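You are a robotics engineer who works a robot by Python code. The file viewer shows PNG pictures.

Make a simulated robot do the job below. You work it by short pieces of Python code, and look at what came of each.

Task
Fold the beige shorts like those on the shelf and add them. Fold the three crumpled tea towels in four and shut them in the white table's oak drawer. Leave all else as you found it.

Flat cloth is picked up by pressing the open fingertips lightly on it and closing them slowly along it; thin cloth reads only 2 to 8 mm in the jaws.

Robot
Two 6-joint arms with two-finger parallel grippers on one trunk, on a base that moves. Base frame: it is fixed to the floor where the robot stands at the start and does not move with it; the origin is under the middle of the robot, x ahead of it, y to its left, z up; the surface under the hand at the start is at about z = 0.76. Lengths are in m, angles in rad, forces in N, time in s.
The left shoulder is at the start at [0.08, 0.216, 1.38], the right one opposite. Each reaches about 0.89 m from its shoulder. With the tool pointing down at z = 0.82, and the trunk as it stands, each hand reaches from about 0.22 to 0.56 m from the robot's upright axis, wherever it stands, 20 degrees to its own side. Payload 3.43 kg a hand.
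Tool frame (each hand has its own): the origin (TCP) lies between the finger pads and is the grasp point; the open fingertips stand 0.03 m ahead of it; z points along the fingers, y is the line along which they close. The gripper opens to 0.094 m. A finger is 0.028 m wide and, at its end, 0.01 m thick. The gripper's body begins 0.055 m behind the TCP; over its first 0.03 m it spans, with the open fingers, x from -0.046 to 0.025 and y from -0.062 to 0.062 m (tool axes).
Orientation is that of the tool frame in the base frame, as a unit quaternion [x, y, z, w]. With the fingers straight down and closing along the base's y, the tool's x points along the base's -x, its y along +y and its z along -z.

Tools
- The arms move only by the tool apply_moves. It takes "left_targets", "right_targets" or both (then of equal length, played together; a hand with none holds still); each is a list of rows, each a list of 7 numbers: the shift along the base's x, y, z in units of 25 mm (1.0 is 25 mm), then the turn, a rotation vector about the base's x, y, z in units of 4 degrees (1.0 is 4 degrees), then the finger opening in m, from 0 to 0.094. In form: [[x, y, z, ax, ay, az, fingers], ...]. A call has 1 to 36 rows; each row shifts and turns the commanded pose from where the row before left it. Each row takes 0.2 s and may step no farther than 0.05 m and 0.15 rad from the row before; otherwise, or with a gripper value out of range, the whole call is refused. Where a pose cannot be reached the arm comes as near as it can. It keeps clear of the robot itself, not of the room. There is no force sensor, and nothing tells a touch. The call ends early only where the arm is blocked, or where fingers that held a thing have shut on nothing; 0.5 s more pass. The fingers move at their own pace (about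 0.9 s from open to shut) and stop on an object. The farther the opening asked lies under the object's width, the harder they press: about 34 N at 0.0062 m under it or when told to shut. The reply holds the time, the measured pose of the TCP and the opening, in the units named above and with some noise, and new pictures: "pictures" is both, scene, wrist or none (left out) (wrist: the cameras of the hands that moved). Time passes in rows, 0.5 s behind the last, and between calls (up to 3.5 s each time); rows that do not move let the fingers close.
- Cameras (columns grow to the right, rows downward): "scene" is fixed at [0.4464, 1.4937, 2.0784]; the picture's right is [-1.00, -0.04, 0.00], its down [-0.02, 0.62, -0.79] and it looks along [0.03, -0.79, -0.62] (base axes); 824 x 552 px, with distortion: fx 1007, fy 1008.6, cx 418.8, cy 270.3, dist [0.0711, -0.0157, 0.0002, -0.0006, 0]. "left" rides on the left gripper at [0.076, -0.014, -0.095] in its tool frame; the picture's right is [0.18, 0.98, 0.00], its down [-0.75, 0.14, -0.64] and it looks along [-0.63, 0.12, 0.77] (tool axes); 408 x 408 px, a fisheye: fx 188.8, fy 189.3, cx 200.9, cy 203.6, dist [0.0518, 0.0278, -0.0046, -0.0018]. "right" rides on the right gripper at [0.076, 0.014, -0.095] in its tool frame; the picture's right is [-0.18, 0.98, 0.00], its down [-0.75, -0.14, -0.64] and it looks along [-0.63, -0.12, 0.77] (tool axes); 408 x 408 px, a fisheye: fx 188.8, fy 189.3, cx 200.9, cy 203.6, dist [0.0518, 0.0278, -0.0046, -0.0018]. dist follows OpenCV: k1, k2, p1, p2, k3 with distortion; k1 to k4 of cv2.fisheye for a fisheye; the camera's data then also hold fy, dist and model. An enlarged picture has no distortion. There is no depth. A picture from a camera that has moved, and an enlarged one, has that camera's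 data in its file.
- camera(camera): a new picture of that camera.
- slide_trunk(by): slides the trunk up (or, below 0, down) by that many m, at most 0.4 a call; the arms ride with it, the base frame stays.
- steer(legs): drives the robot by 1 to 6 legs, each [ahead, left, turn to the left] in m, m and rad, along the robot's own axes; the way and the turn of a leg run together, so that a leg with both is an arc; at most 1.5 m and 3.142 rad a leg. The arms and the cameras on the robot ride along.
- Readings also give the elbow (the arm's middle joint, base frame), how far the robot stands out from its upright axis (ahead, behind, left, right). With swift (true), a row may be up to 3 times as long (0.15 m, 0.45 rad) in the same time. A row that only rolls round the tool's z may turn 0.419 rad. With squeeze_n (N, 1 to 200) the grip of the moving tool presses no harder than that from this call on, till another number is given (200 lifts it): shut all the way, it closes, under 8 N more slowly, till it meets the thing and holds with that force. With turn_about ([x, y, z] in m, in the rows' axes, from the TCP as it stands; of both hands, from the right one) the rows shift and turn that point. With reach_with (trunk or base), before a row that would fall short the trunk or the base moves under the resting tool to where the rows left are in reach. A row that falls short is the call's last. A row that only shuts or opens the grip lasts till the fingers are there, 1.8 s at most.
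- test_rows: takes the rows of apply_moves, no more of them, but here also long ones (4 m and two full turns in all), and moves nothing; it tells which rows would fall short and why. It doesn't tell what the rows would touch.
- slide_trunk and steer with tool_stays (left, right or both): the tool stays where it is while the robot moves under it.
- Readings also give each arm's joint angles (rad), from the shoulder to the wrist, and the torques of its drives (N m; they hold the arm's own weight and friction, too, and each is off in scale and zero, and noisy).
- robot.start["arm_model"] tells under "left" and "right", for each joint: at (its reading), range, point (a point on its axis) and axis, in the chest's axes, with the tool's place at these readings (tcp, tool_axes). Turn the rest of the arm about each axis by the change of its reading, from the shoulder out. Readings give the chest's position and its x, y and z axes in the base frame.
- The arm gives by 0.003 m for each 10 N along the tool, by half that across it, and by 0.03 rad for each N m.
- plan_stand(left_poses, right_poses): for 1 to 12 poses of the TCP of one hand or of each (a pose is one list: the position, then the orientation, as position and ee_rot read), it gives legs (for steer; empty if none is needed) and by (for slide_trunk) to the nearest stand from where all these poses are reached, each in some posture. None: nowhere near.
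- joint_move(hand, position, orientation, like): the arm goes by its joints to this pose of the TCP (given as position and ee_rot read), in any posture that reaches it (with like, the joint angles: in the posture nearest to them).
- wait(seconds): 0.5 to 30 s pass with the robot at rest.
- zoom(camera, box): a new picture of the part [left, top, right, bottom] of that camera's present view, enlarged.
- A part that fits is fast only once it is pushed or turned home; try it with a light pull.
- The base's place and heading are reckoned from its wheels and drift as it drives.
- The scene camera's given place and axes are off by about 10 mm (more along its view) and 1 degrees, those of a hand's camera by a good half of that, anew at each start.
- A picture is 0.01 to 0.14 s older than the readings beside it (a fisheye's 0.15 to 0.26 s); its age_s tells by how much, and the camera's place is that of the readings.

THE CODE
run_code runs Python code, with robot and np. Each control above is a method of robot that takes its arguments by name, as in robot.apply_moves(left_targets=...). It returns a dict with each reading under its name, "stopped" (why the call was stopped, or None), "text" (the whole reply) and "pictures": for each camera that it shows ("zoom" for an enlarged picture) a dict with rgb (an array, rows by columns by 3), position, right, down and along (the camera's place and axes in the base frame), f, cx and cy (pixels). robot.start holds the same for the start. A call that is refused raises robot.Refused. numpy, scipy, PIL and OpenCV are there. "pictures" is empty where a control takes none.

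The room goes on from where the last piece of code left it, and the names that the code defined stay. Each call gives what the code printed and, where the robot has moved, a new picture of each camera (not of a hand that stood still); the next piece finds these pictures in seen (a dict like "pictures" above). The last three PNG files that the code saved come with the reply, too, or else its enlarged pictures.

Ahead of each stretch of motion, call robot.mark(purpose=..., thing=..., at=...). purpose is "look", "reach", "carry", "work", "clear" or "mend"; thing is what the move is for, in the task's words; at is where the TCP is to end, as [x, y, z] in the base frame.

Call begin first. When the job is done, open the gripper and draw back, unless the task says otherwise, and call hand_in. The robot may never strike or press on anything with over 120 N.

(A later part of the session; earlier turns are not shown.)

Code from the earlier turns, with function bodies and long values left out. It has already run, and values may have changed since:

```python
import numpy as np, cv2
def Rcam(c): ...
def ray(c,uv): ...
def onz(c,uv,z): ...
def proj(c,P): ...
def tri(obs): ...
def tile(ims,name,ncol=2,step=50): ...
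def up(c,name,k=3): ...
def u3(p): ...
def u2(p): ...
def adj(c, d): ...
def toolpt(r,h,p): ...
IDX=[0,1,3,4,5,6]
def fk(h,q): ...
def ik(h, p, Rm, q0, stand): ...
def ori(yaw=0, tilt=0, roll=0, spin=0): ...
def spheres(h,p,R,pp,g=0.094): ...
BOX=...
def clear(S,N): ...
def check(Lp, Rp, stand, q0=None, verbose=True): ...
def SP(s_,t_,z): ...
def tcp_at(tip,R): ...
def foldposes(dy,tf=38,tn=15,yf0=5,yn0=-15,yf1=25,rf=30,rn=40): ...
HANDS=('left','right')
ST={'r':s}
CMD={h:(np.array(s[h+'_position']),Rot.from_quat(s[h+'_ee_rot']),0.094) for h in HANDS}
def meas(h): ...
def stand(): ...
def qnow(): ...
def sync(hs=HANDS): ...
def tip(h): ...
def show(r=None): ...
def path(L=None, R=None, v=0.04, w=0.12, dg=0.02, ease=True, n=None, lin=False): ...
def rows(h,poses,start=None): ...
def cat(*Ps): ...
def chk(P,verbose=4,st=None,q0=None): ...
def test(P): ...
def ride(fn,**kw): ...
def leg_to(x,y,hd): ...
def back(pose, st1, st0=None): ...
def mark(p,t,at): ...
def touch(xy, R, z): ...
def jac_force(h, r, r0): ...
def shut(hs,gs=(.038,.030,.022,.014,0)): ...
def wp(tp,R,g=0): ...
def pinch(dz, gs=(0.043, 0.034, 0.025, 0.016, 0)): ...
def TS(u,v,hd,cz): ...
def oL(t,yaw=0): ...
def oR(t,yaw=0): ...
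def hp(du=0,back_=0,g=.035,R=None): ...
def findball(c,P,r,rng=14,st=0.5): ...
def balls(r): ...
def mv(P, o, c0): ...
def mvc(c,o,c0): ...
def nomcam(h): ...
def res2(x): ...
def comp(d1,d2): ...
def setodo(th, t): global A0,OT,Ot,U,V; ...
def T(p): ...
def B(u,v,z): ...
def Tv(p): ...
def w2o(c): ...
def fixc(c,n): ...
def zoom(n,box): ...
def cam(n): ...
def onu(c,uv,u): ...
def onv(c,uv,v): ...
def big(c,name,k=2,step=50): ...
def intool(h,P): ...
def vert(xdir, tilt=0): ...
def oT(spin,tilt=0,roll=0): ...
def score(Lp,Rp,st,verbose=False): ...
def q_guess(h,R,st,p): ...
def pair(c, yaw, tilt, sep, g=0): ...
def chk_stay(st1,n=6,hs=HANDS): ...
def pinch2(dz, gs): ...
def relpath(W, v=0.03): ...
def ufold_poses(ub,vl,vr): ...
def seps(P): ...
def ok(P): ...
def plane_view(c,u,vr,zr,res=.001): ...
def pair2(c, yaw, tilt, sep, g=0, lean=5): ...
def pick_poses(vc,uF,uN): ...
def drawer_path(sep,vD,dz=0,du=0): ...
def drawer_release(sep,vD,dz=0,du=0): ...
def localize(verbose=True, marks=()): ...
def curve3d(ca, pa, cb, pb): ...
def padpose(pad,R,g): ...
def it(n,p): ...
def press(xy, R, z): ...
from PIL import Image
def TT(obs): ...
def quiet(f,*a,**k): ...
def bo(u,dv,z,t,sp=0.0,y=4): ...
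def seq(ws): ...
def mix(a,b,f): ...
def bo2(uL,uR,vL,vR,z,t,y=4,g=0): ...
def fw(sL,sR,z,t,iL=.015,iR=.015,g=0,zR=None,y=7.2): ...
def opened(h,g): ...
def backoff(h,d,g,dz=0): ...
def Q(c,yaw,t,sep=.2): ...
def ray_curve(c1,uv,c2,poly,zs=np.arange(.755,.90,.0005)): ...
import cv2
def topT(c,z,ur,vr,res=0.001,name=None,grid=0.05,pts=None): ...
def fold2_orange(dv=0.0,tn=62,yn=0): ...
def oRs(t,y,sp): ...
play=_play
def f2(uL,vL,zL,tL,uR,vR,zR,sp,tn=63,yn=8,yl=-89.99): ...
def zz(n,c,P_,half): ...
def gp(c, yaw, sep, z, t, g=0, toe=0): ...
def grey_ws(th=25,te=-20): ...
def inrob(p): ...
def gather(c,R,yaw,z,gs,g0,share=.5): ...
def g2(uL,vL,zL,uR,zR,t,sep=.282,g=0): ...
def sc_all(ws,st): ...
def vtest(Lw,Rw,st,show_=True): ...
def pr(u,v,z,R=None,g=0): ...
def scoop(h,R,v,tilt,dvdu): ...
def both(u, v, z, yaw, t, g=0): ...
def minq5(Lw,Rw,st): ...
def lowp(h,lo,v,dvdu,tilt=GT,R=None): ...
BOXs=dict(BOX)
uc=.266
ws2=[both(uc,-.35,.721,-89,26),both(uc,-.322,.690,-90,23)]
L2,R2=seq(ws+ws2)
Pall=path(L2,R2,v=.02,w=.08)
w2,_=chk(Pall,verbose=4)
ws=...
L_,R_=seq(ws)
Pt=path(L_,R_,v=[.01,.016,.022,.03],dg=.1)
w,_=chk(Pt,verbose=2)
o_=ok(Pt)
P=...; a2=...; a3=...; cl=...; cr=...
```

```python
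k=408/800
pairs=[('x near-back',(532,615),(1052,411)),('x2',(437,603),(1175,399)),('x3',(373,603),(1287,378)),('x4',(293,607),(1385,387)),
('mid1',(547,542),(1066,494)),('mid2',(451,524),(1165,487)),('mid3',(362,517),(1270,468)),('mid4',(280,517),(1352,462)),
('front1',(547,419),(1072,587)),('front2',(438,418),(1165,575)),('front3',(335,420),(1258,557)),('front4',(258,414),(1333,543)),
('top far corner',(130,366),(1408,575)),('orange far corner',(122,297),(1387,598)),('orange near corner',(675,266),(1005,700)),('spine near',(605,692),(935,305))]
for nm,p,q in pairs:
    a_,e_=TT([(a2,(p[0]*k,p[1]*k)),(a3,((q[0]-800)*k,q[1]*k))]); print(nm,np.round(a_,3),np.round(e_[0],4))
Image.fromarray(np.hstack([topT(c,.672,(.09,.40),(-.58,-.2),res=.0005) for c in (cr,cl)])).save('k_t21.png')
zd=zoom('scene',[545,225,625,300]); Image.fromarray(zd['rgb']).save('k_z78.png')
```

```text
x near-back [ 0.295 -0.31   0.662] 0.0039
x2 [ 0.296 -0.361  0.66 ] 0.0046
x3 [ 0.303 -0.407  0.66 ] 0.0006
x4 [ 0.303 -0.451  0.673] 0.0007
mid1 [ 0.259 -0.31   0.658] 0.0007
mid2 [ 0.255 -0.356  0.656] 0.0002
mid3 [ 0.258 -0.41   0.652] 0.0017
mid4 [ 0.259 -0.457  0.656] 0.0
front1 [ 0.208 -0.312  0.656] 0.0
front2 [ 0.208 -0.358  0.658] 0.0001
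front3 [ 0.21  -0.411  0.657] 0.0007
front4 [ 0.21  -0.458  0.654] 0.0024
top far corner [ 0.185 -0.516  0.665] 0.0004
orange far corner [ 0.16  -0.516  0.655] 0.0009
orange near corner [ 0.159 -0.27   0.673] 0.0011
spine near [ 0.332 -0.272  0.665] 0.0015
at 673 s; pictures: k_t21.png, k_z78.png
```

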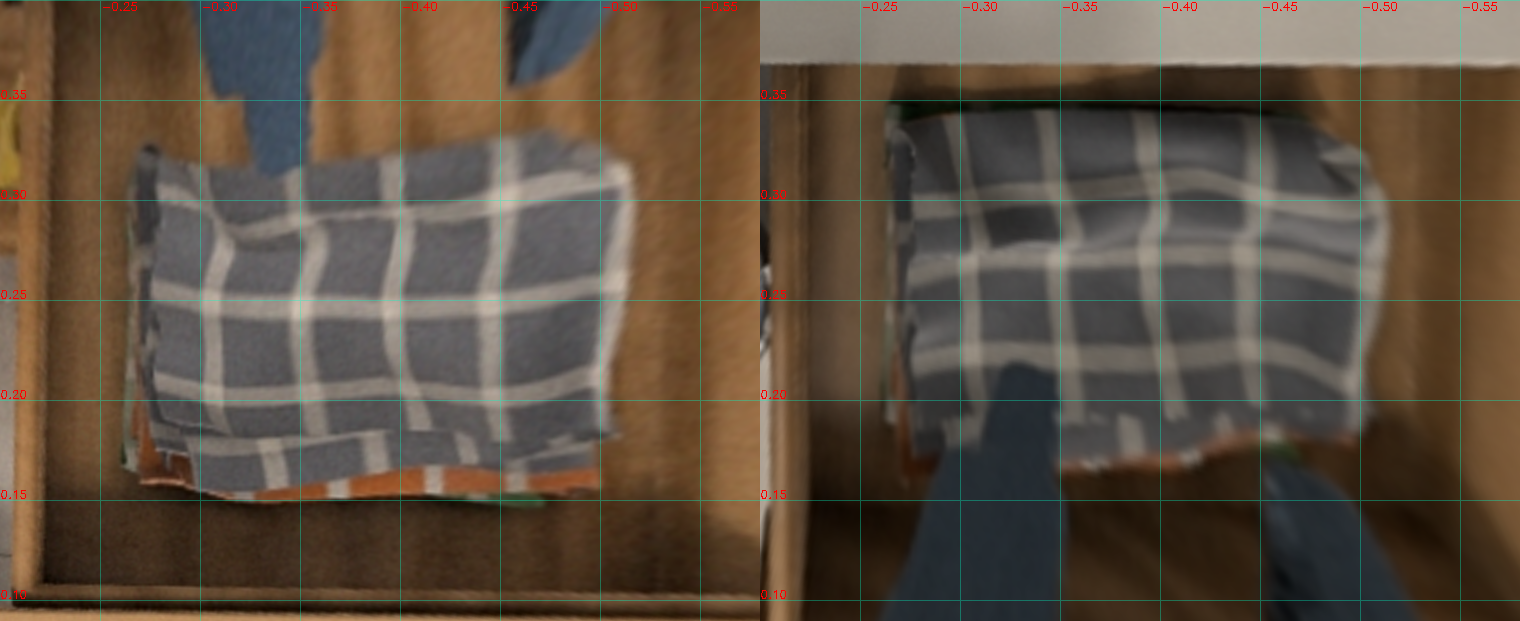

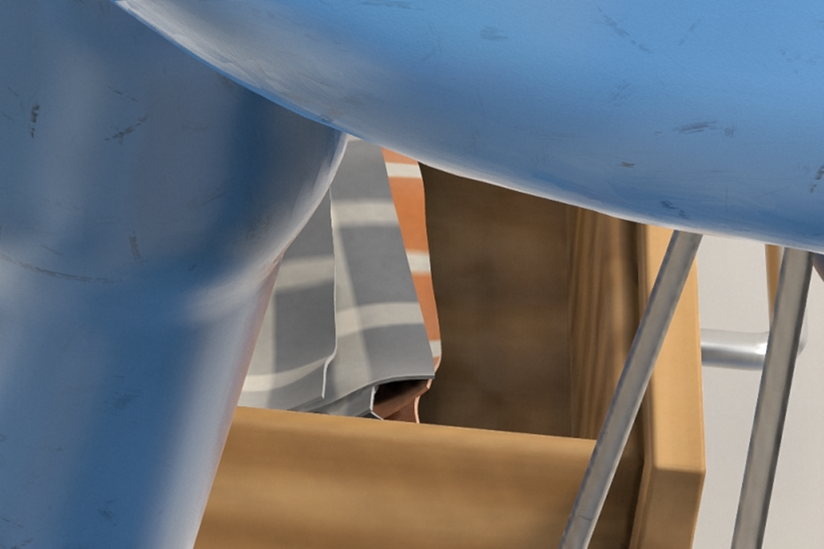

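```python
RPush=oR(38,-28)
def pushp(ubar,gap=0,v=-.395,zb=.679,R=None):
    # shut fingers whose far side touches the bar about 14 mm above their tips
    R=R or RPush; ax=Tv(R.apply([0,0,1])); ex=Tv(R.apply([1,0,0])); ey=Tv(R.apply([0,1,0]))
    n=np.array([-ax[2],0,ax[0]]); n/=np.linalg.norm(n)
    half=.010*abs(ey@n)+.0135*abs(ex@n)
    c=np.array([ubar-gap,v,zb])-n*(.006+half)
    t=c+ax*.014
    return wp(B(*t),R,0)
print(np.round(T(pushp(.047)[0]),3),np.round(T(pushp(.35)[0]),3))
parkL=wp(B(.47,-.27,.88),oL(40,-68),.03)
Rw=[wp(B(.11,-.33,.82),oR(33,-58),.01),wp(B(.02,-.375,.765),oR(37,-36),0),wp(B(.004,-.395,.70),RPush,0),pushp(.047,.016)]
Lw=[wp(B(.38,-.29,.85),oL(32,-90),.03),wp(B(.44,-.28,.872),oL(37,-76),.03),parkL,parkL]
P=path(Lw,Rw,v=[.04,.04,.035,.02],w=.13)
w,q=chk(P,verbose=2); o_=ok(P)
Pall=path(Lw+[parkL]*2,Rw+[pushp(.2),pushp(.35)],v=.04,w=.13)
for k_ in ('dr_front','dr_handle','dr_left','dr_right','dr_floor'): BOX.pop(k_)
w2,_=chk(Pall,verbose=100); BOX.update(BOXs); print(ok(Pall))
```

```text
[ 0.021 -0.39   0.68 ] [ 0.324 -0.39   0.68 ]
 0 l e0.000 q[-0.08  0.16  2.21  0.28 -1.93 -1.75] dq0.02 m0.08 (0.059, 'table', 'upper') | r e0.000 q[-0.66  0.17  2.18 -0.3  -1.92 -0.87] dq0.06 m0.09 (0.121, 'dr_left', 'finger') | arms 0.062 body/body
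 2 l e0.000 q[-0.04  0.14  2.26  0.23 -1.91 -1.78] dq0.03 m0.10 (0.057, 'table', 'upper') | r e0.000 q[-0.51  0.05  2.31 -0.2  -1.84 -1.19] dq0.17 m0.17 (0.102, 'dr_front', 'finger') | arms 0.139 body/body
 4 l e0.000 q[ 0.02  0.13  2.3   0.18 -1.88 -1.79] dq0.03 m0.13 (0.054, 'table', 'upper') | r e0.000 q[-0.26 -0.07  2.38  0.01 -1.73 -1.58] dq0.21 m0.19 (0.089, 'dr_front', 'finger') | arms 0.236 body/body
 6 l e0.000 q[ 0.09  0.13  2.33  0.14 -1.84 -1.72] dq0.03 m0.16 (0.05, 'table', 'upper') | r e0.000 q[ 0.12 -0.12  2.28  0.36 -1.63 -2.09] dq0.26 m0.29 (0.081, 'dr_front', 'finger') | arms 0.324 upper/upper
 8 l e0.000 q[ 0.14  0.12  2.35  0.1  -1.8  -1.67] dq0.03 m0.20 (0.047, 'table', 'upper') | r e0.000 q[ 0.28 -0.09  2.05  0.53 -1.55 -2.44] dq0.15 m0.46 (0.06, 'dr_handle', 'finger') | arms 0.325 upper/upper
10 l e0.000 q[ 0.14  0.11  2.36  0.07 -1.78 -1.63] dq0.00 m0.20 (0.048, 'table', 'upper') | r e0.000 q[ 0.3  -0.08  1.88  0.56 -1.44 -2.58] dq0.06 m0.42 (0.029, 'dr_handle', 'finger') | arms 0.325 upper/upper
12 l e0.000 q[ 0.14  0.11  2.36  0.07 -1.78 -1.63] dq0.00 m0.20 (0.048, 'table', 'upper') | r e0.000 q[ 0.25 -0.08  1.82  0.55 -1.37 -2.57] dq0.02 m0.43 (0.014, 'dr_handle', 'finger') | arms 0.325 upper/upper
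rows 13 worst 0.012
 0 l e0.000 q[-0.08  0.16  2.21  0.28 -1.93 -1.75] dq0.02 m0.08 (0.059, 'table', 'upper') | r e0.000 q[-0.66  0.17  2.18 -0.3  -1.92 -0.87] dq0.06 m0.09 (0.211, 'grey', 'finger') | arms 0.062 body/body
19 l e0.000 q[ 0.14  0.11  2.36  0.07 -1.78 -1.63] dq0.00 m0.20 (0.048, 'table', 'upper') | r e0.000 q[-0.48  0.34  1.28  0.19 -0.99 -1.89] dq0.05 m1.02 (0.042, 'table', 'body') | arms 0.198 finger/body
rows 20 worst 0.012
True
at 673 s; pictures: scene
```

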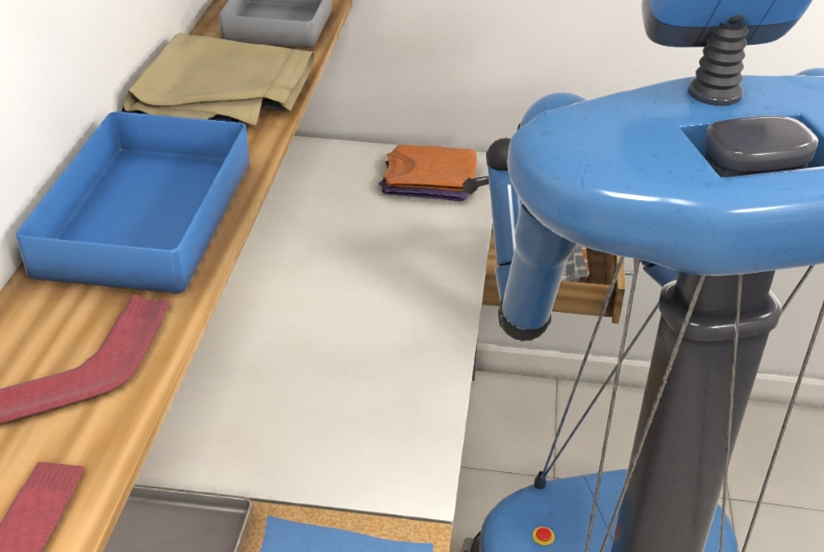

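```python
P=path(Lw,Rw,v=[.04,.04,.035,.02],w=.13)
if w>0 and o_:
    mark('reach','oak drawer',Rw[-1][0])
    play(P); show()
    cr=cam('right'); a2=zz('right',cr,tip('right'),110)
    im=np.ascontiguousarray(cv2.resize(a2['rgb'],(900,900),interpolation=cv2.INTER_CUBIC))
    for v_ in np.arange(-.46,-.33,.02):
        px=np.ravel(proj(a2,B(.047,v_,.679)))*900/408; cv2.circle(im,(int(px[0]),int(px[1])),3,(0,255,0),-1)
    Image.fromarray(im).save('k_z79.png')
```

```text
t 675.9 stopped None stand [ 0.0494  0.1429 -1.284   1.1887]
left p [ 0.4489 -0.2716  0.9037] T [ 0.4633 -0.2509  0.9037] err [0.6 1.2 0.7] rot [-0.3 -0.3  0. ] g 0.0296 q [ 0.14  0.11  2.37  0.06 -1.78 -1.64] tq [ 0.61  7.21  6.98 -0.04  0.9   0.06]
right p [-0.0153 -0.3845  0.6803] T [ 0.0059 -0.3886  0.6803] err [0.5 1.7 0.3] rot [-0.1 -0.2  0.1] g 0.0 q [ 0.26 -0.09  1.83  0.56 -1.37 -2.58] tq [-0.06  7.31  8.03  0.62  0.48 -0.04]
at 676 s; pictures: scene, right, left, k_z79.png
```

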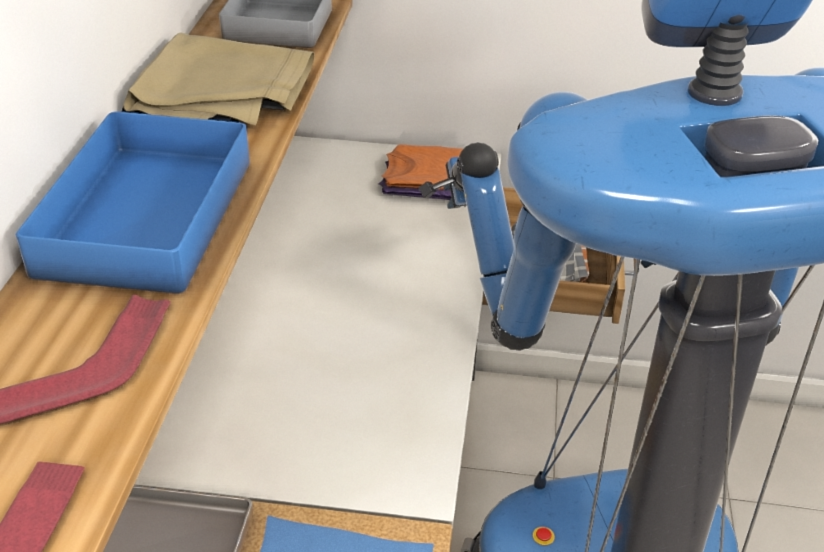

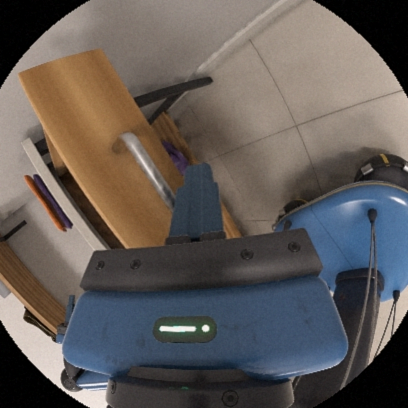

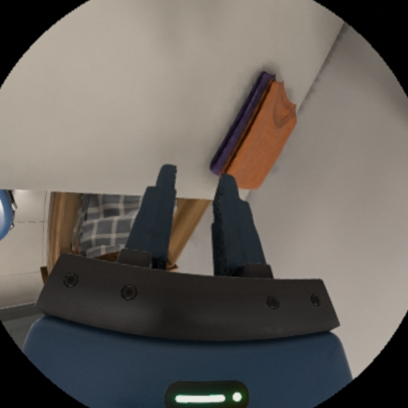

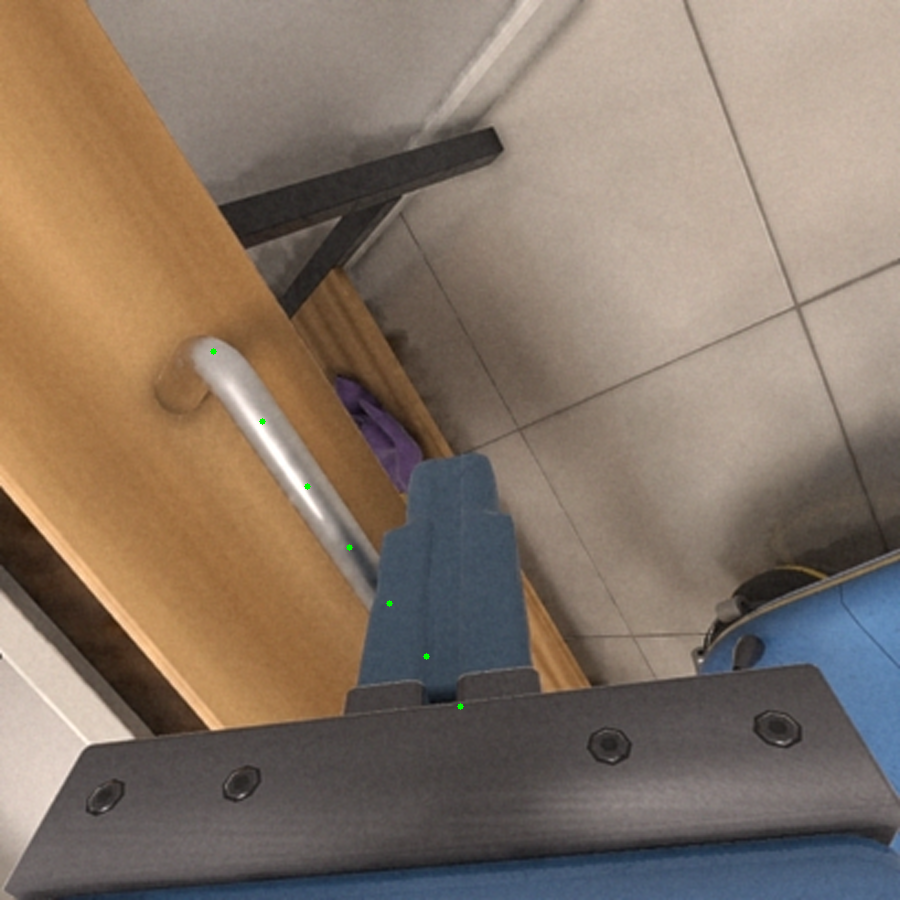

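```python
for k_ in ('dr_front','dr_handle','dr_left','dr_right','dr_floor'): BOX.pop(k_,None)
P=path(None,[pushp(.055),pushp(.09),pushp(.30),pushp(.338)],v=[.009,.016,.024,.014])
w,_=chk(P,verbose=100); o_=ok(P)
if w>0 and o_:
    mark('work','oak drawer',pushp(.352)[0])
    play(P); show()
    cr=cam('right'); a2=zz('right',cr,B(.38,-.45,.72),120)
    im=np.ascontiguousarray(cv2.resize(a2['rgb'],(900,900),interpolation=cv2.INTER_CUBIC))
    for v_ in np.arange(-.46,-.33,.02):
        px=np.ravel(proj(a2,B(.338,v_,.679)))*900/408; cv2.circle(im,(int(px[0]),int(px[1])),3,(0,255,0),-1)
    Image.fromarray(im).save('k_z80.png')
    zd=zoom('scene',[455,225,575,335]); Image.fromarray(zd['rgb']).save('k_z81.png')
```

```text
0 l e0.000 q[ 0.14  0.11  2.36  0.07 -1.78 -1.63] dq0.01 m0.20 (0.048, 'table', 'upper') | r e0.000 q[ 0.25 -0.08  1.82  0.55 -1.37 -2.57] dq0.01 m0.43 (0.213, 'side', 'cam') | arms 0.325 upper/upper
17 l e0.000 q[ 0.14  0.11  2.36  0.07 -1.78 -1.63] dq0.00 m0.20 (0.048, 'table', 'upper') | r e0.000 q[-0.46  0.32  1.32  0.2  -1.01 -1.9 ] dq0.01 m1.00 (0.054, 'table', 'body') | arms 0.206 finger/body
rows 18 worst 0.031
t 679.8 stopped None stand [ 0.0494  0.1429 -1.284   1.1887]
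left p [ 0.448  -0.2715  0.9035] T [ 0.4624 -0.2509  0.9035] err [-0.3  1.3  0.5] rot [-0.2 -0.4 -0. ] g 0.0296 q [ 0.14  0.11  2.37  0.06 -1.78 -1.64] tq [ 0.73  7.05  6.97 -0.03  0.89  0.07]
right p [ 0.2883 -0.4019  0.6787] T [ 0.31   -0.3897  0.6787] err [-2.5  0.8 -1.3] rot [-0.3  0.3 -0.2] g 0.0 q [-0.46  0.31  1.33  0.19 -1.01 -1.9 ] tq [-4.93 17.01  9.85  1.61  1.41 -0.02]
at 680 s; pictures: scene, right, k_z80.png, k_z81.png
```

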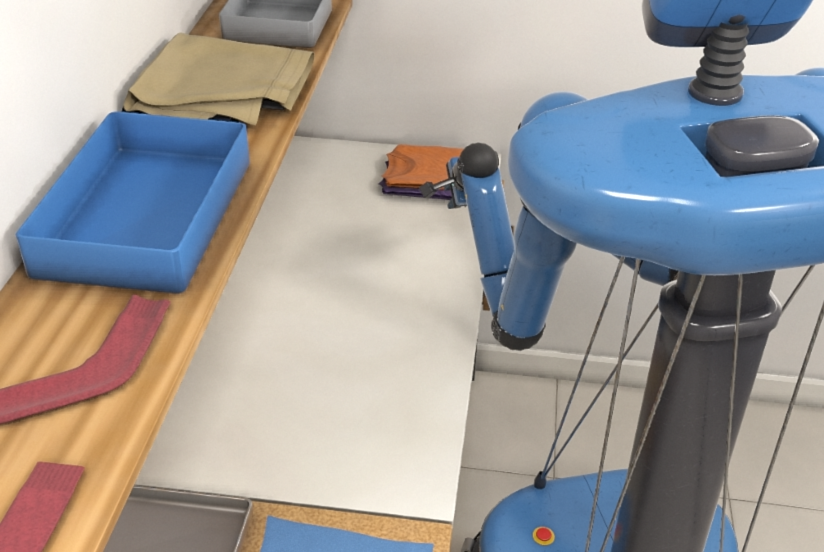

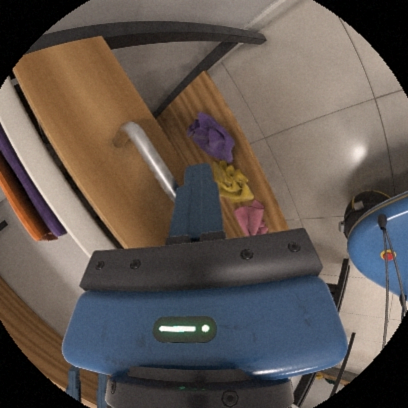

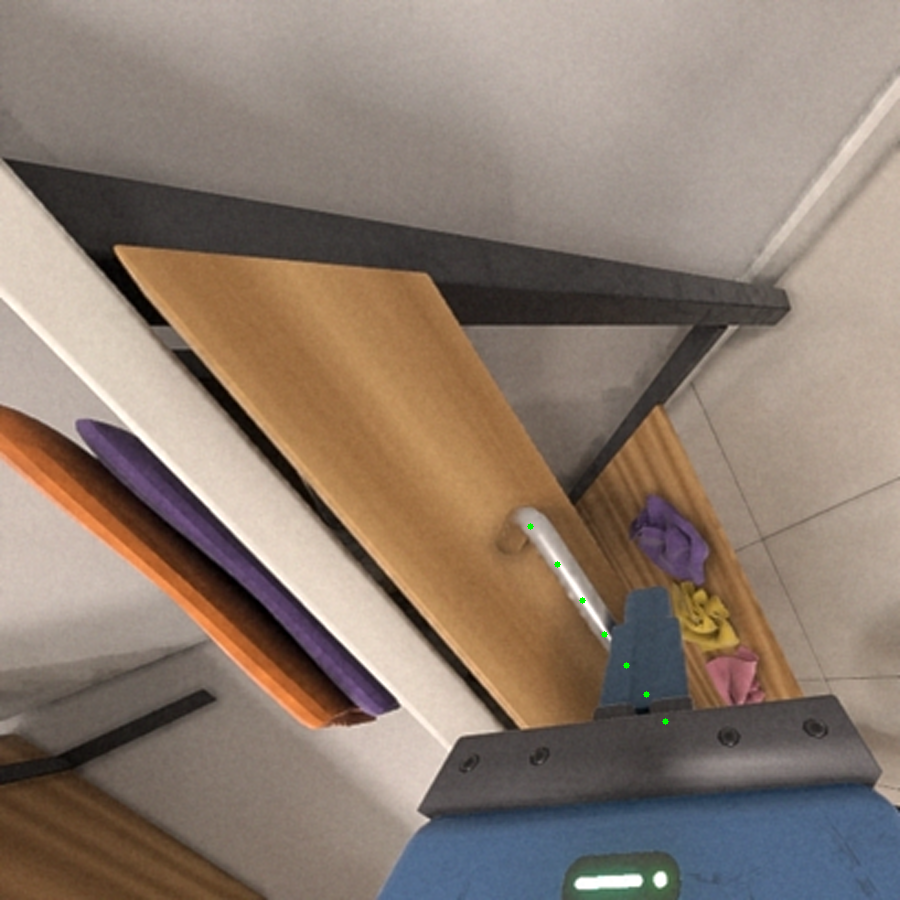

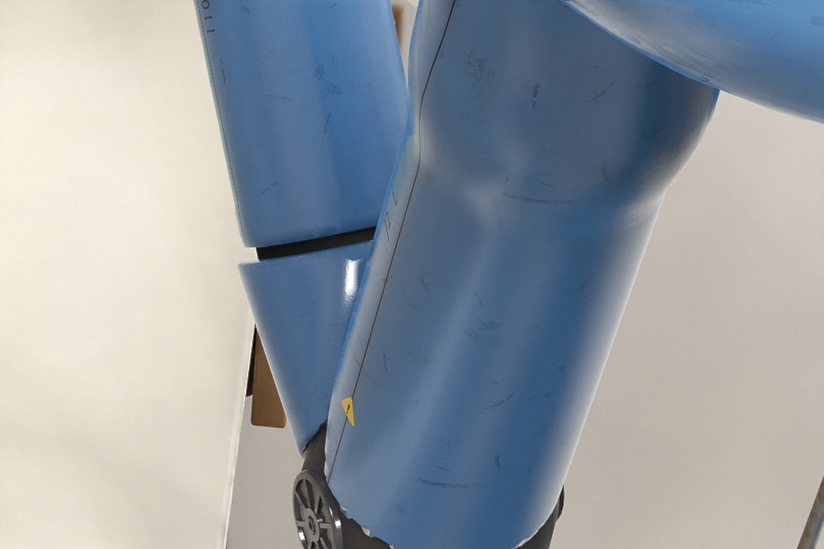

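```python
def st_():
    p=meas('right')[0]; print('lag mm',np.round(Tv(p-CMD['right'][0])*1000,1),'u',round(T(p)[0],4),'tq',np.array(ST['r']['right_joint torques'])[IDX])
    return np.array(ST['r']['right_joint torques'])[IDX][0]
play({'right':[pushp(.343),pushp(.348),pushp(.352),pushp(.3545)]}); t0=st_()
if t0>-7.5:
    play({'right':[pushp(.3585)]}); t0=st_()
cr=cam('right'); a2=zz('right',cr,B(.38,-.45,.72),120)
im=np.ascontiguousarray(cv2.resize(a2['rgb'],(900,900),interpolation=cv2.INTER_CUBIC))
for v_ in np.arange(-.46,-.33,.02):
    px=np.ravel(proj(a2,B(.350,v_,.679)))*900/408; cv2.circle(im,(int(px[0]),int(px[1])),3,(0,255,0),-1)
Image.fromarray(im).save('k_z82.png')
zd=zoom('scene',[455,275,515,325]); Image.fromarray(zd['rgb']).save('k_z83.png')
```

```text
lag mm [-2.1  0.6 -1.2] u 0.3269 tq [-4.57 17.95  9.35  1.72  1.23 -0.11]
lag mm [-4.1  0.6 -1.2] u 0.3289 tq [-5.77 19.32  9.49  2.    1.67 -0.07]
at 682 s; pictures: scene, right, k_z82.png, k_z83.png
```

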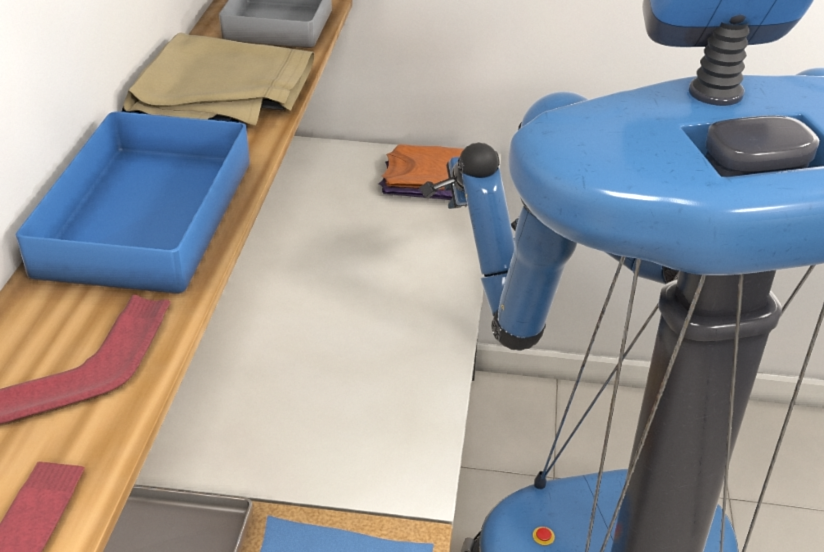

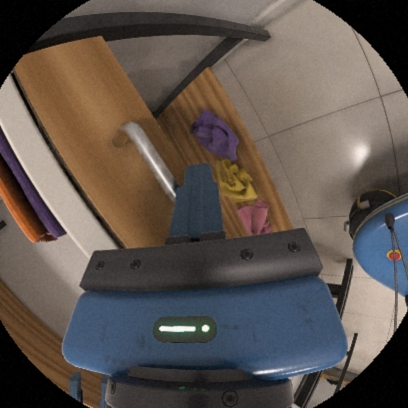

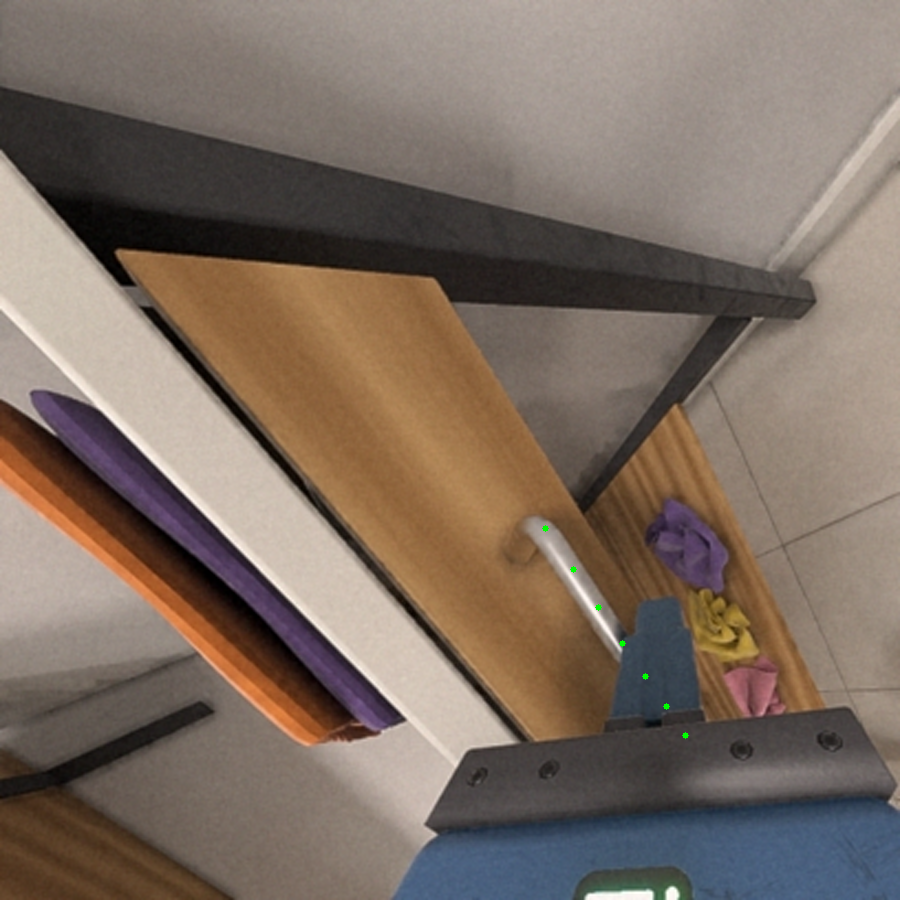

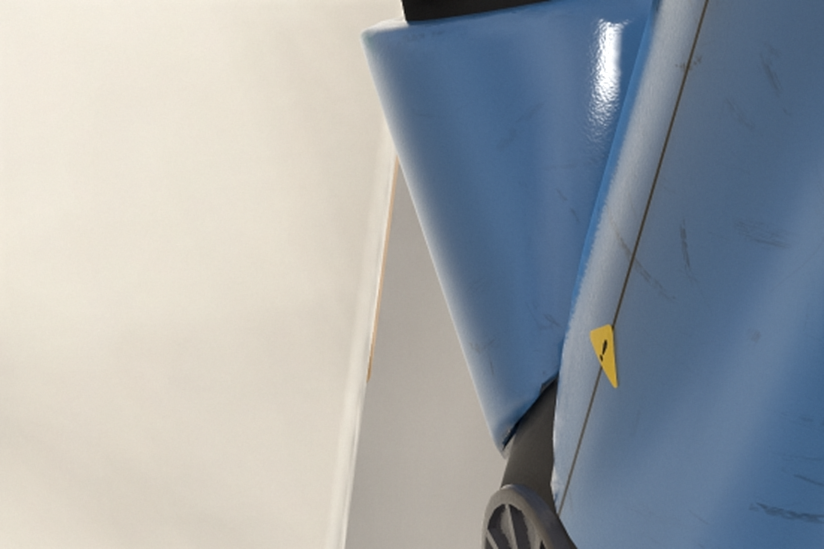

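```python
play({'right':[pushp(.3620)]}); t0=st_()
zd2=zoom('scene',[455,275,515,325]); cs=cam('scene')
s0=robot.start['pictures']['scene']['rgb']
a=cv2.resize(np.ascontiguousarray(s0[275:325,455:515]),(600,500),interpolation=cv2.INTER_CUBIC); b=cv2.resize(np.ascontiguousarray(cs['rgb'][275:325,455:515]),(600,500),interpolation=cv2.INTER_CUBIC)
Image.fromarray(np.hstack([a,b])).save('k_z84.png')
Image.fromarray(np.hstack([zd['rgb'],zd2['rgb']])).save('k_z85.png')
```

```text
lag mm [-7.6  0.6 -1.2] u 0.3289 tq [-8.33 20.29 10.45  2.59  2.1  -0.02]
at 682 s; pictures: scene, k_z84.png, k_z85.png
```

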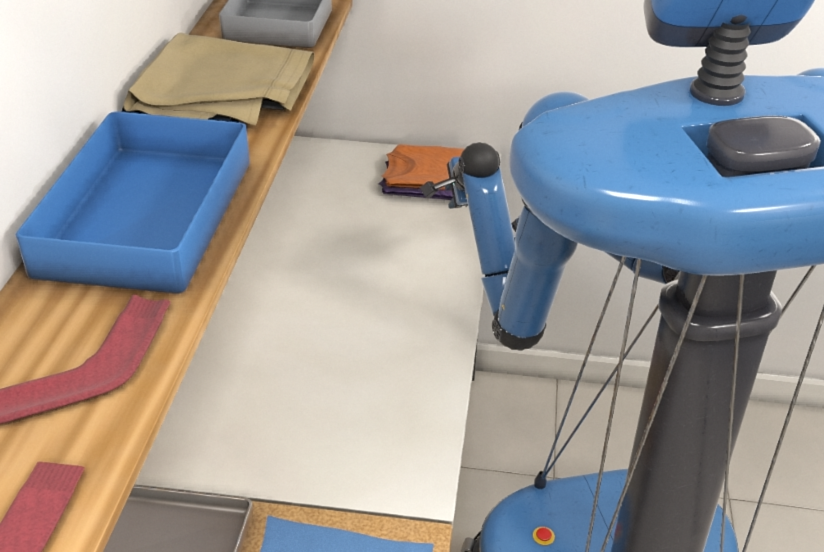

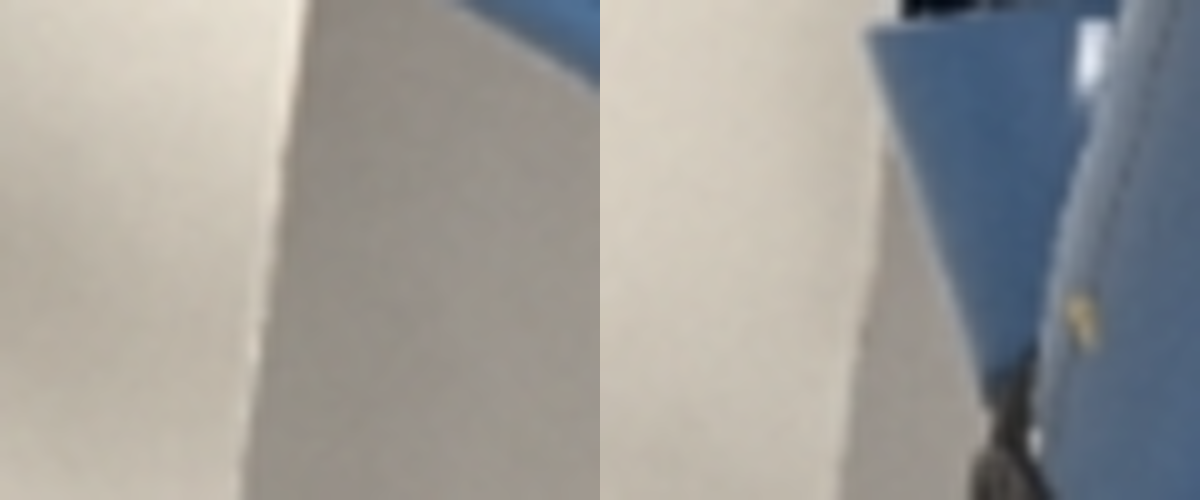

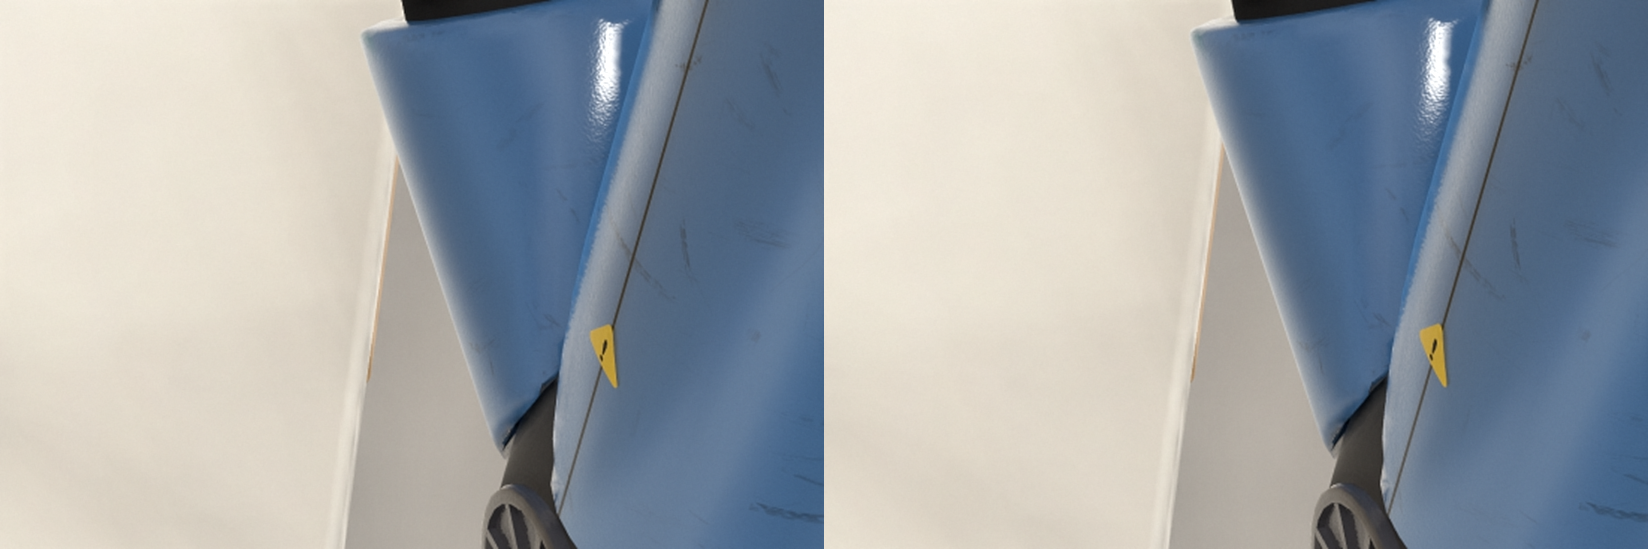

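```python
Rw=[pushp(.352,.02),wp(B(.255,-.37,.72),oR(38,-36),.04),wp(B(.17,-.34,.80),oR(38,-52),.08)]
Lw=[parkL,wp(B(.455,-.275,.89),oL(41,-70),.055),wp(B(.42,-.285,.905),oL(42,-76),.08)]
P=path(Lw,Rw,v=[.015,.035,.04],dg=.025)
w,_=chk(P,verbose=3); o_=ok(P)
if w>0 and o_:
    mark('clear','oak drawer',Rw[-1][0])
    play(P); show()
    cs=cam('scene'); Image.fromarray(np.vstack([s0,cs['rgb']])).resize((1236,1656),Image.LANCZOS).save('k_z86.png')
    zs=zoom('scene',[100,0,360,150]); Image.fromarray(zs['rgb']).save('k_z87.png')
    cr=cam('right'); a2=zz('right',cr,B(.38,-.42,.70),90); Image.fromarray(a2['rgb']).resize((816,816),Image.LANCZOS).save('k_z88.png')
    zd3=zoom('scene',[455,275,515,325])
```

```text
0 l e0.000 q[ 0.15  0.11  2.36  0.07 -1.78 -1.64] dq0.01 m0.20 (0.048, 'table', 'upper') | r e0.000 q[-0.49  0.36  1.25  0.19 -0.98 -1.88] dq0.01 m1.03 (0.035, 'table', 'body') | arms 0.193 finger/body
 3 l e0.000 q[ 0.15  0.11  2.37  0.07 -1.78 -1.64] dq0.01 m0.20 (0.048, 'table', 'upper') | r e0.000 q[-0.45  0.24  1.47  0.17 -1.07 -1.85] dq0.12 m0.94 (0.081, 'table', 'body') | arms 0.214 finger/body
 6 l e0.000 q[ 0.1   0.12  2.4   0.08 -1.8  -1.65] dq0.01 m0.17 (0.05, 'table', 'upper') | r e0.000 q[-0.44  0.07  1.93  0.05 -1.34 -1.65] dq0.14 m0.63 (0.167, 'table', 'finger') | arms 0.210 body/body
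 9 l e0.000 q[ 0.05  0.14  2.42  0.1  -1.83 -1.65] dq0.01 m0.14 (0.052, 'table', 'upper') | r e0.000 q[-0.44 -0.02  2.22 -0.07 -1.55 -1.48] dq0.05 m0.34 (0.231, 'grey', 'finger') | arms 0.204 body/body
rows 10 worst 0.022
t 684.6 stopped None stand [ 0.0494  0.1429 -1.284   1.1887]
left p [ 0.4009 -0.2818  0.9276] T [ 0.4159 -0.2637  0.9276] err [0.9 1.8 0.3] rot [-0.2  0.1 -0.1] g 0.0798 q [ 0.05  0.13  2.43  0.1  -1.83 -1.65] tq [1.19 7.23 6.26 0.03 0.95 0.04]
right p [ 0.1411 -0.3276  0.8235] T [ 0.159  -0.3234  0.8235] err [ 0.4  2.  -0.1] rot [-0.1 -0.1 -0.1] g 0.0804 q [-0.44 -0.02  2.23 -0.07 -1.54 -1.48] tq [-0.23  8.04  7.13 -0.06  0.85 -0.08]
at 685 s; pictures: scene, right, left, k_z86.png, k_z87.png, k_z88.png
```

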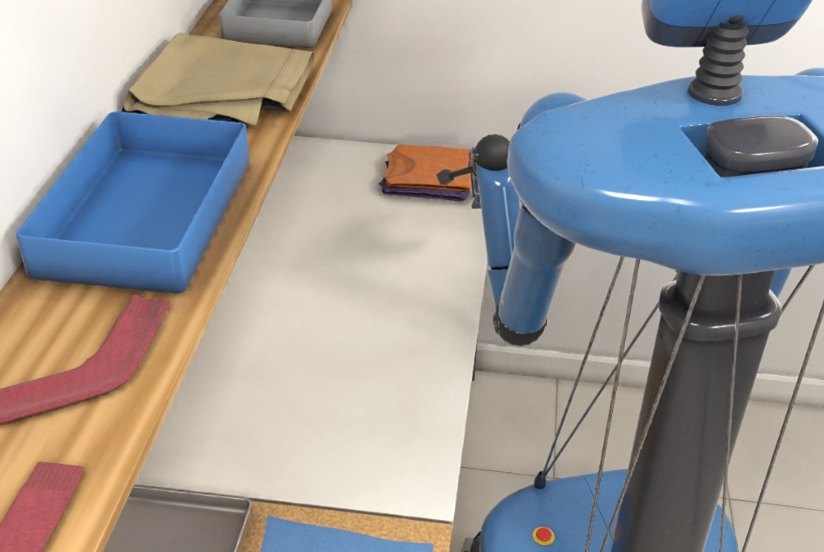

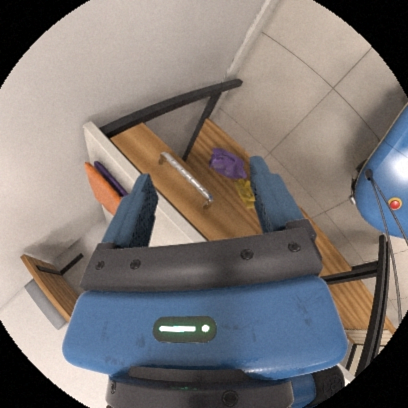

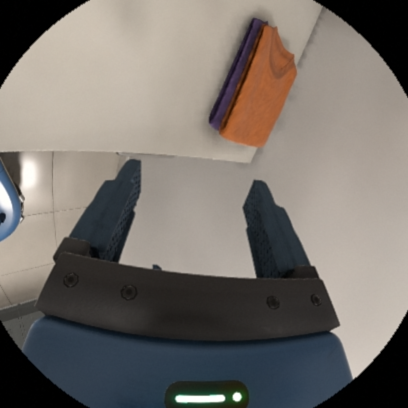

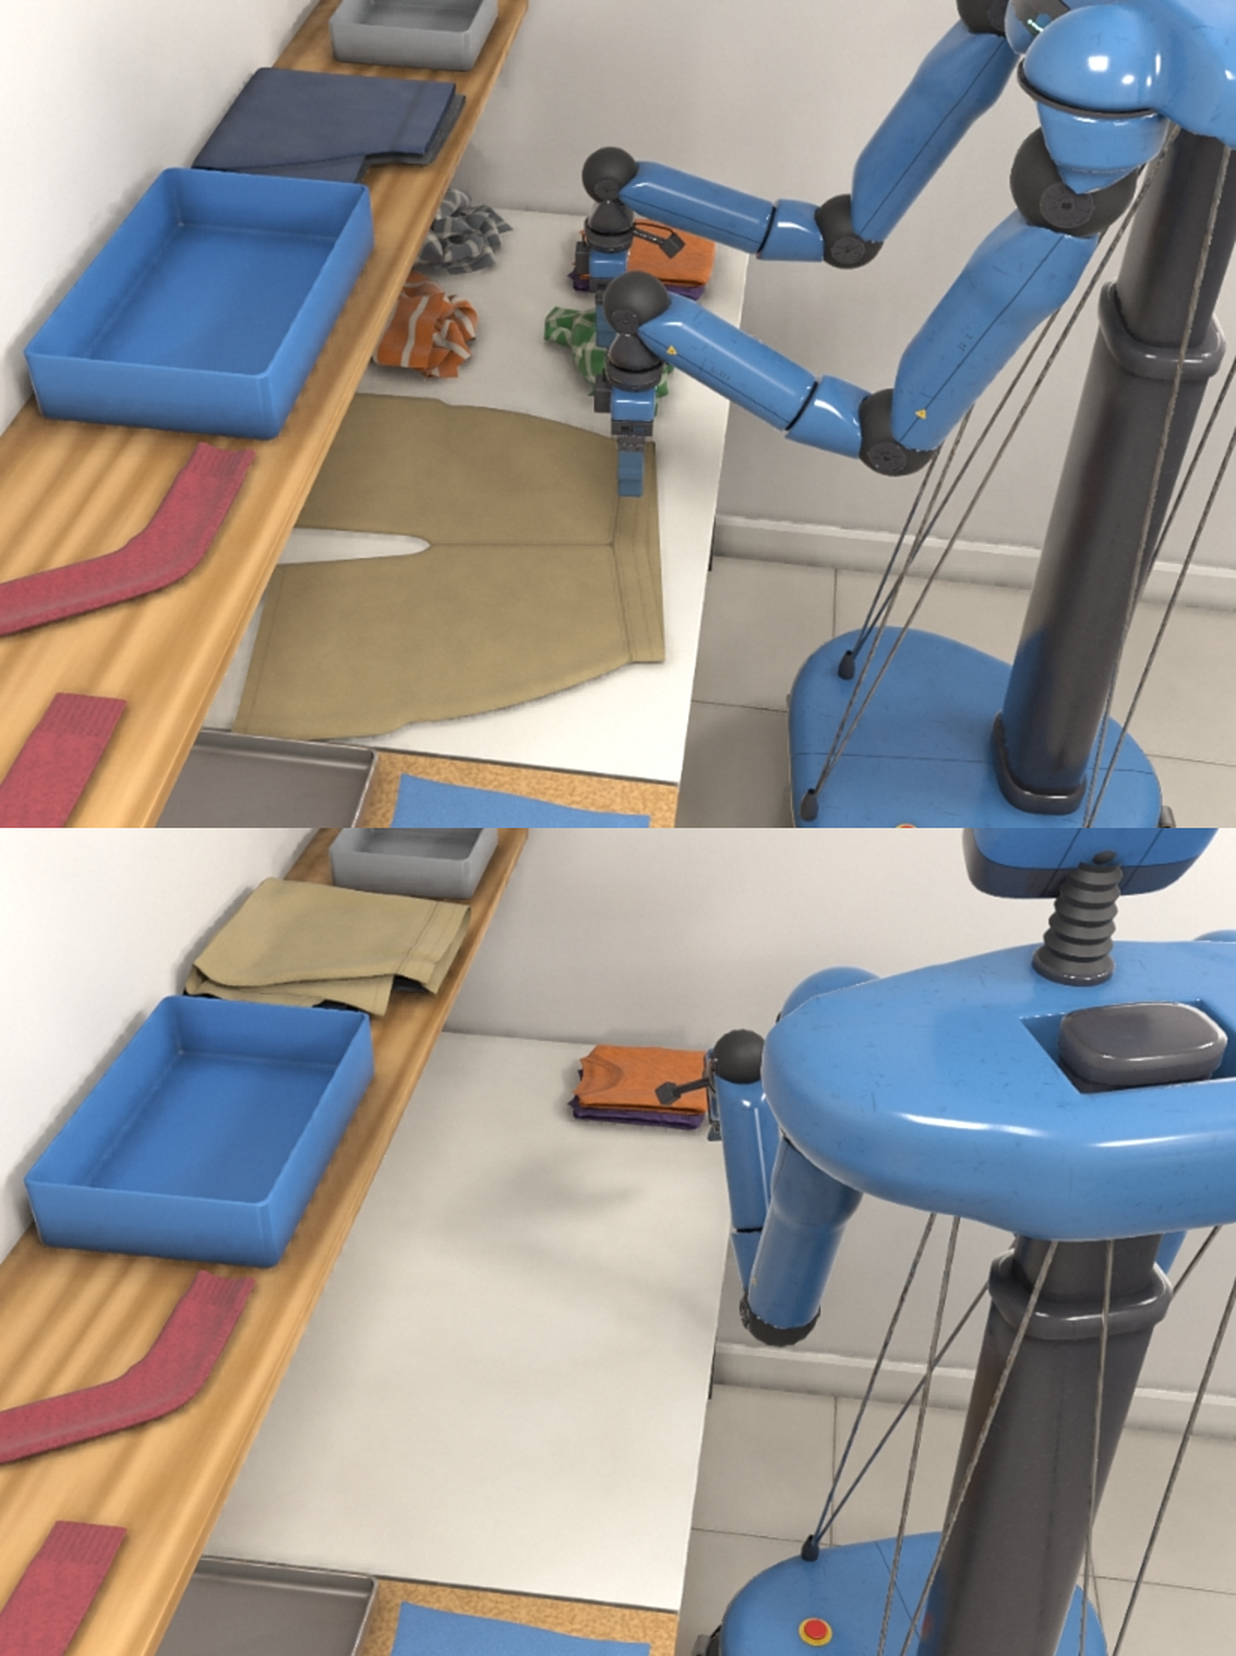

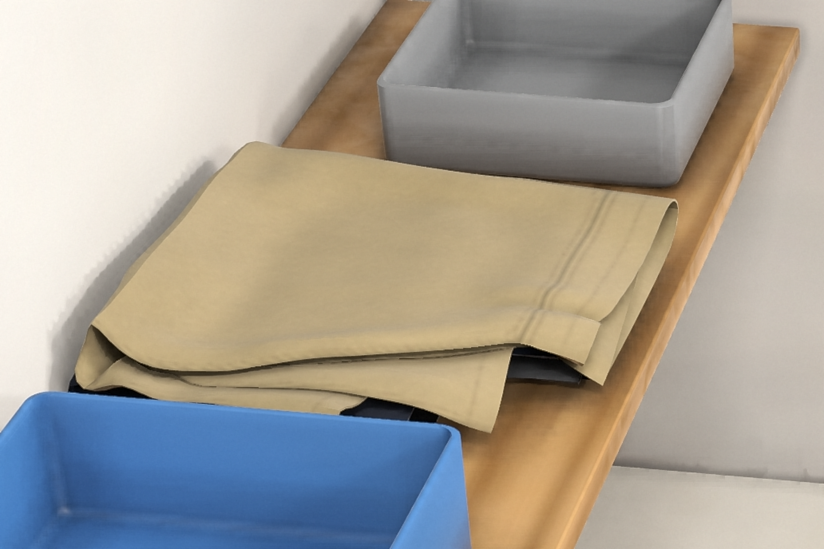

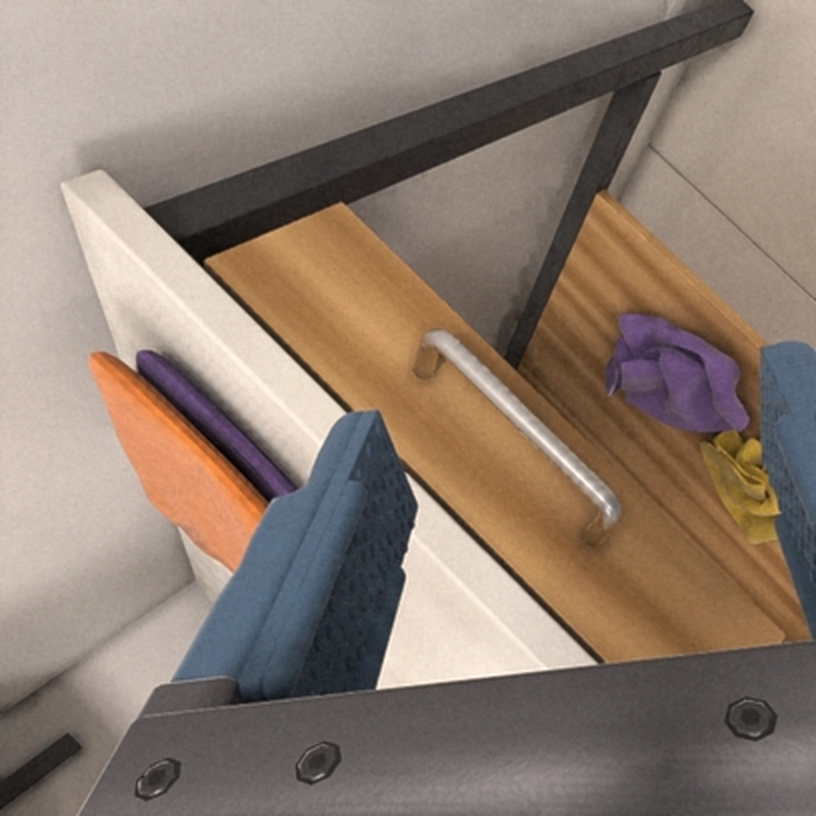

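```python
zd3=zoom('scene',[455,275,515,325]); Image.fromarray(np.hstack([zd2['rgb'],zd3['rgb']])).save('k_z89.png')
k=408/816
for px in [(470,368),(520,418),(580,480)]:
    print('bar',np.round(T(np.ravel(onz(a2,(px[0]*k,px[1]*k),.679))),4))
print('slab lower edge',[np.round(T(np.ravel(onz(a2,(x*k,y*k),.735))),4) for x,y in [(150,210),(280,342),(590,652)]])
```

```text
bar [ 0.3483 -0.4376  0.679 ]
bar [ 0.3499 -0.3986  0.679 ]
bar [ 0.3532 -0.3516  0.679 ]
slab lower edge [array([ 0.3708, -0.6254,  0.735 ]), array([ 0.3753, -0.5215,  0.735 ]), array([ 0.3817, -0.2836,  0.735 ])]
at 685 s; pictures: k_z89.png
```

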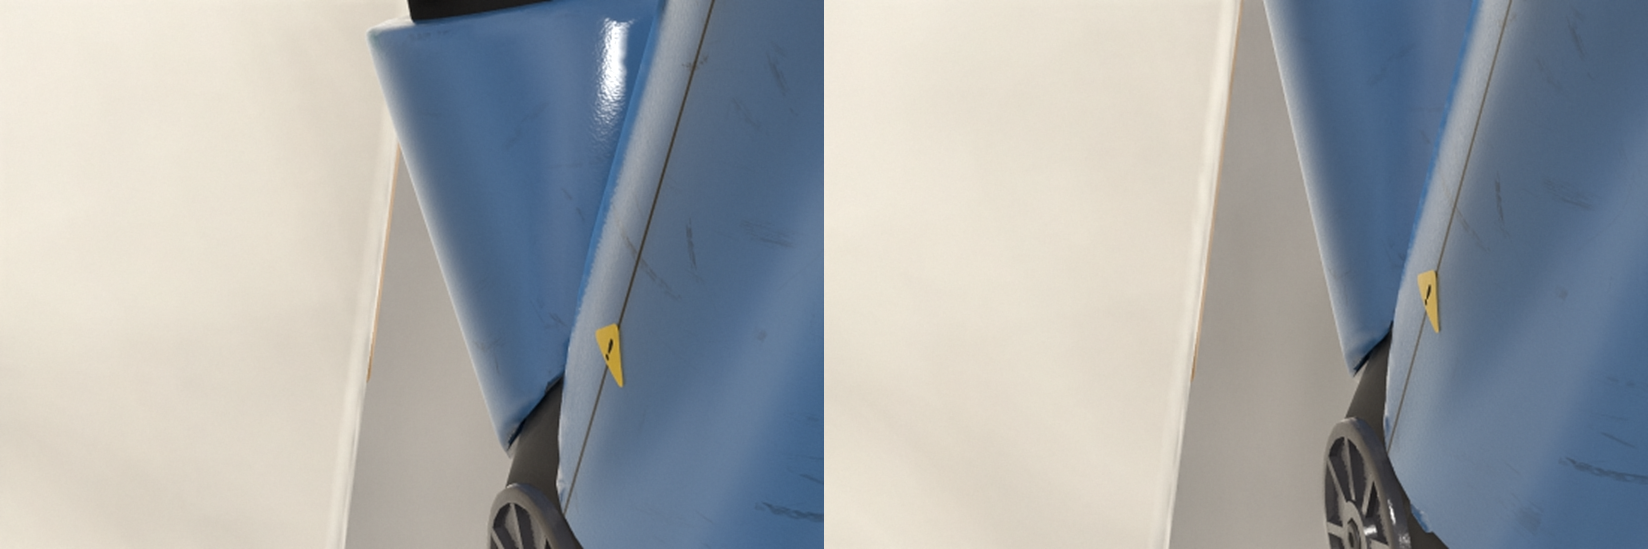

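Request:
hand_in()

```text
Handed in.
```

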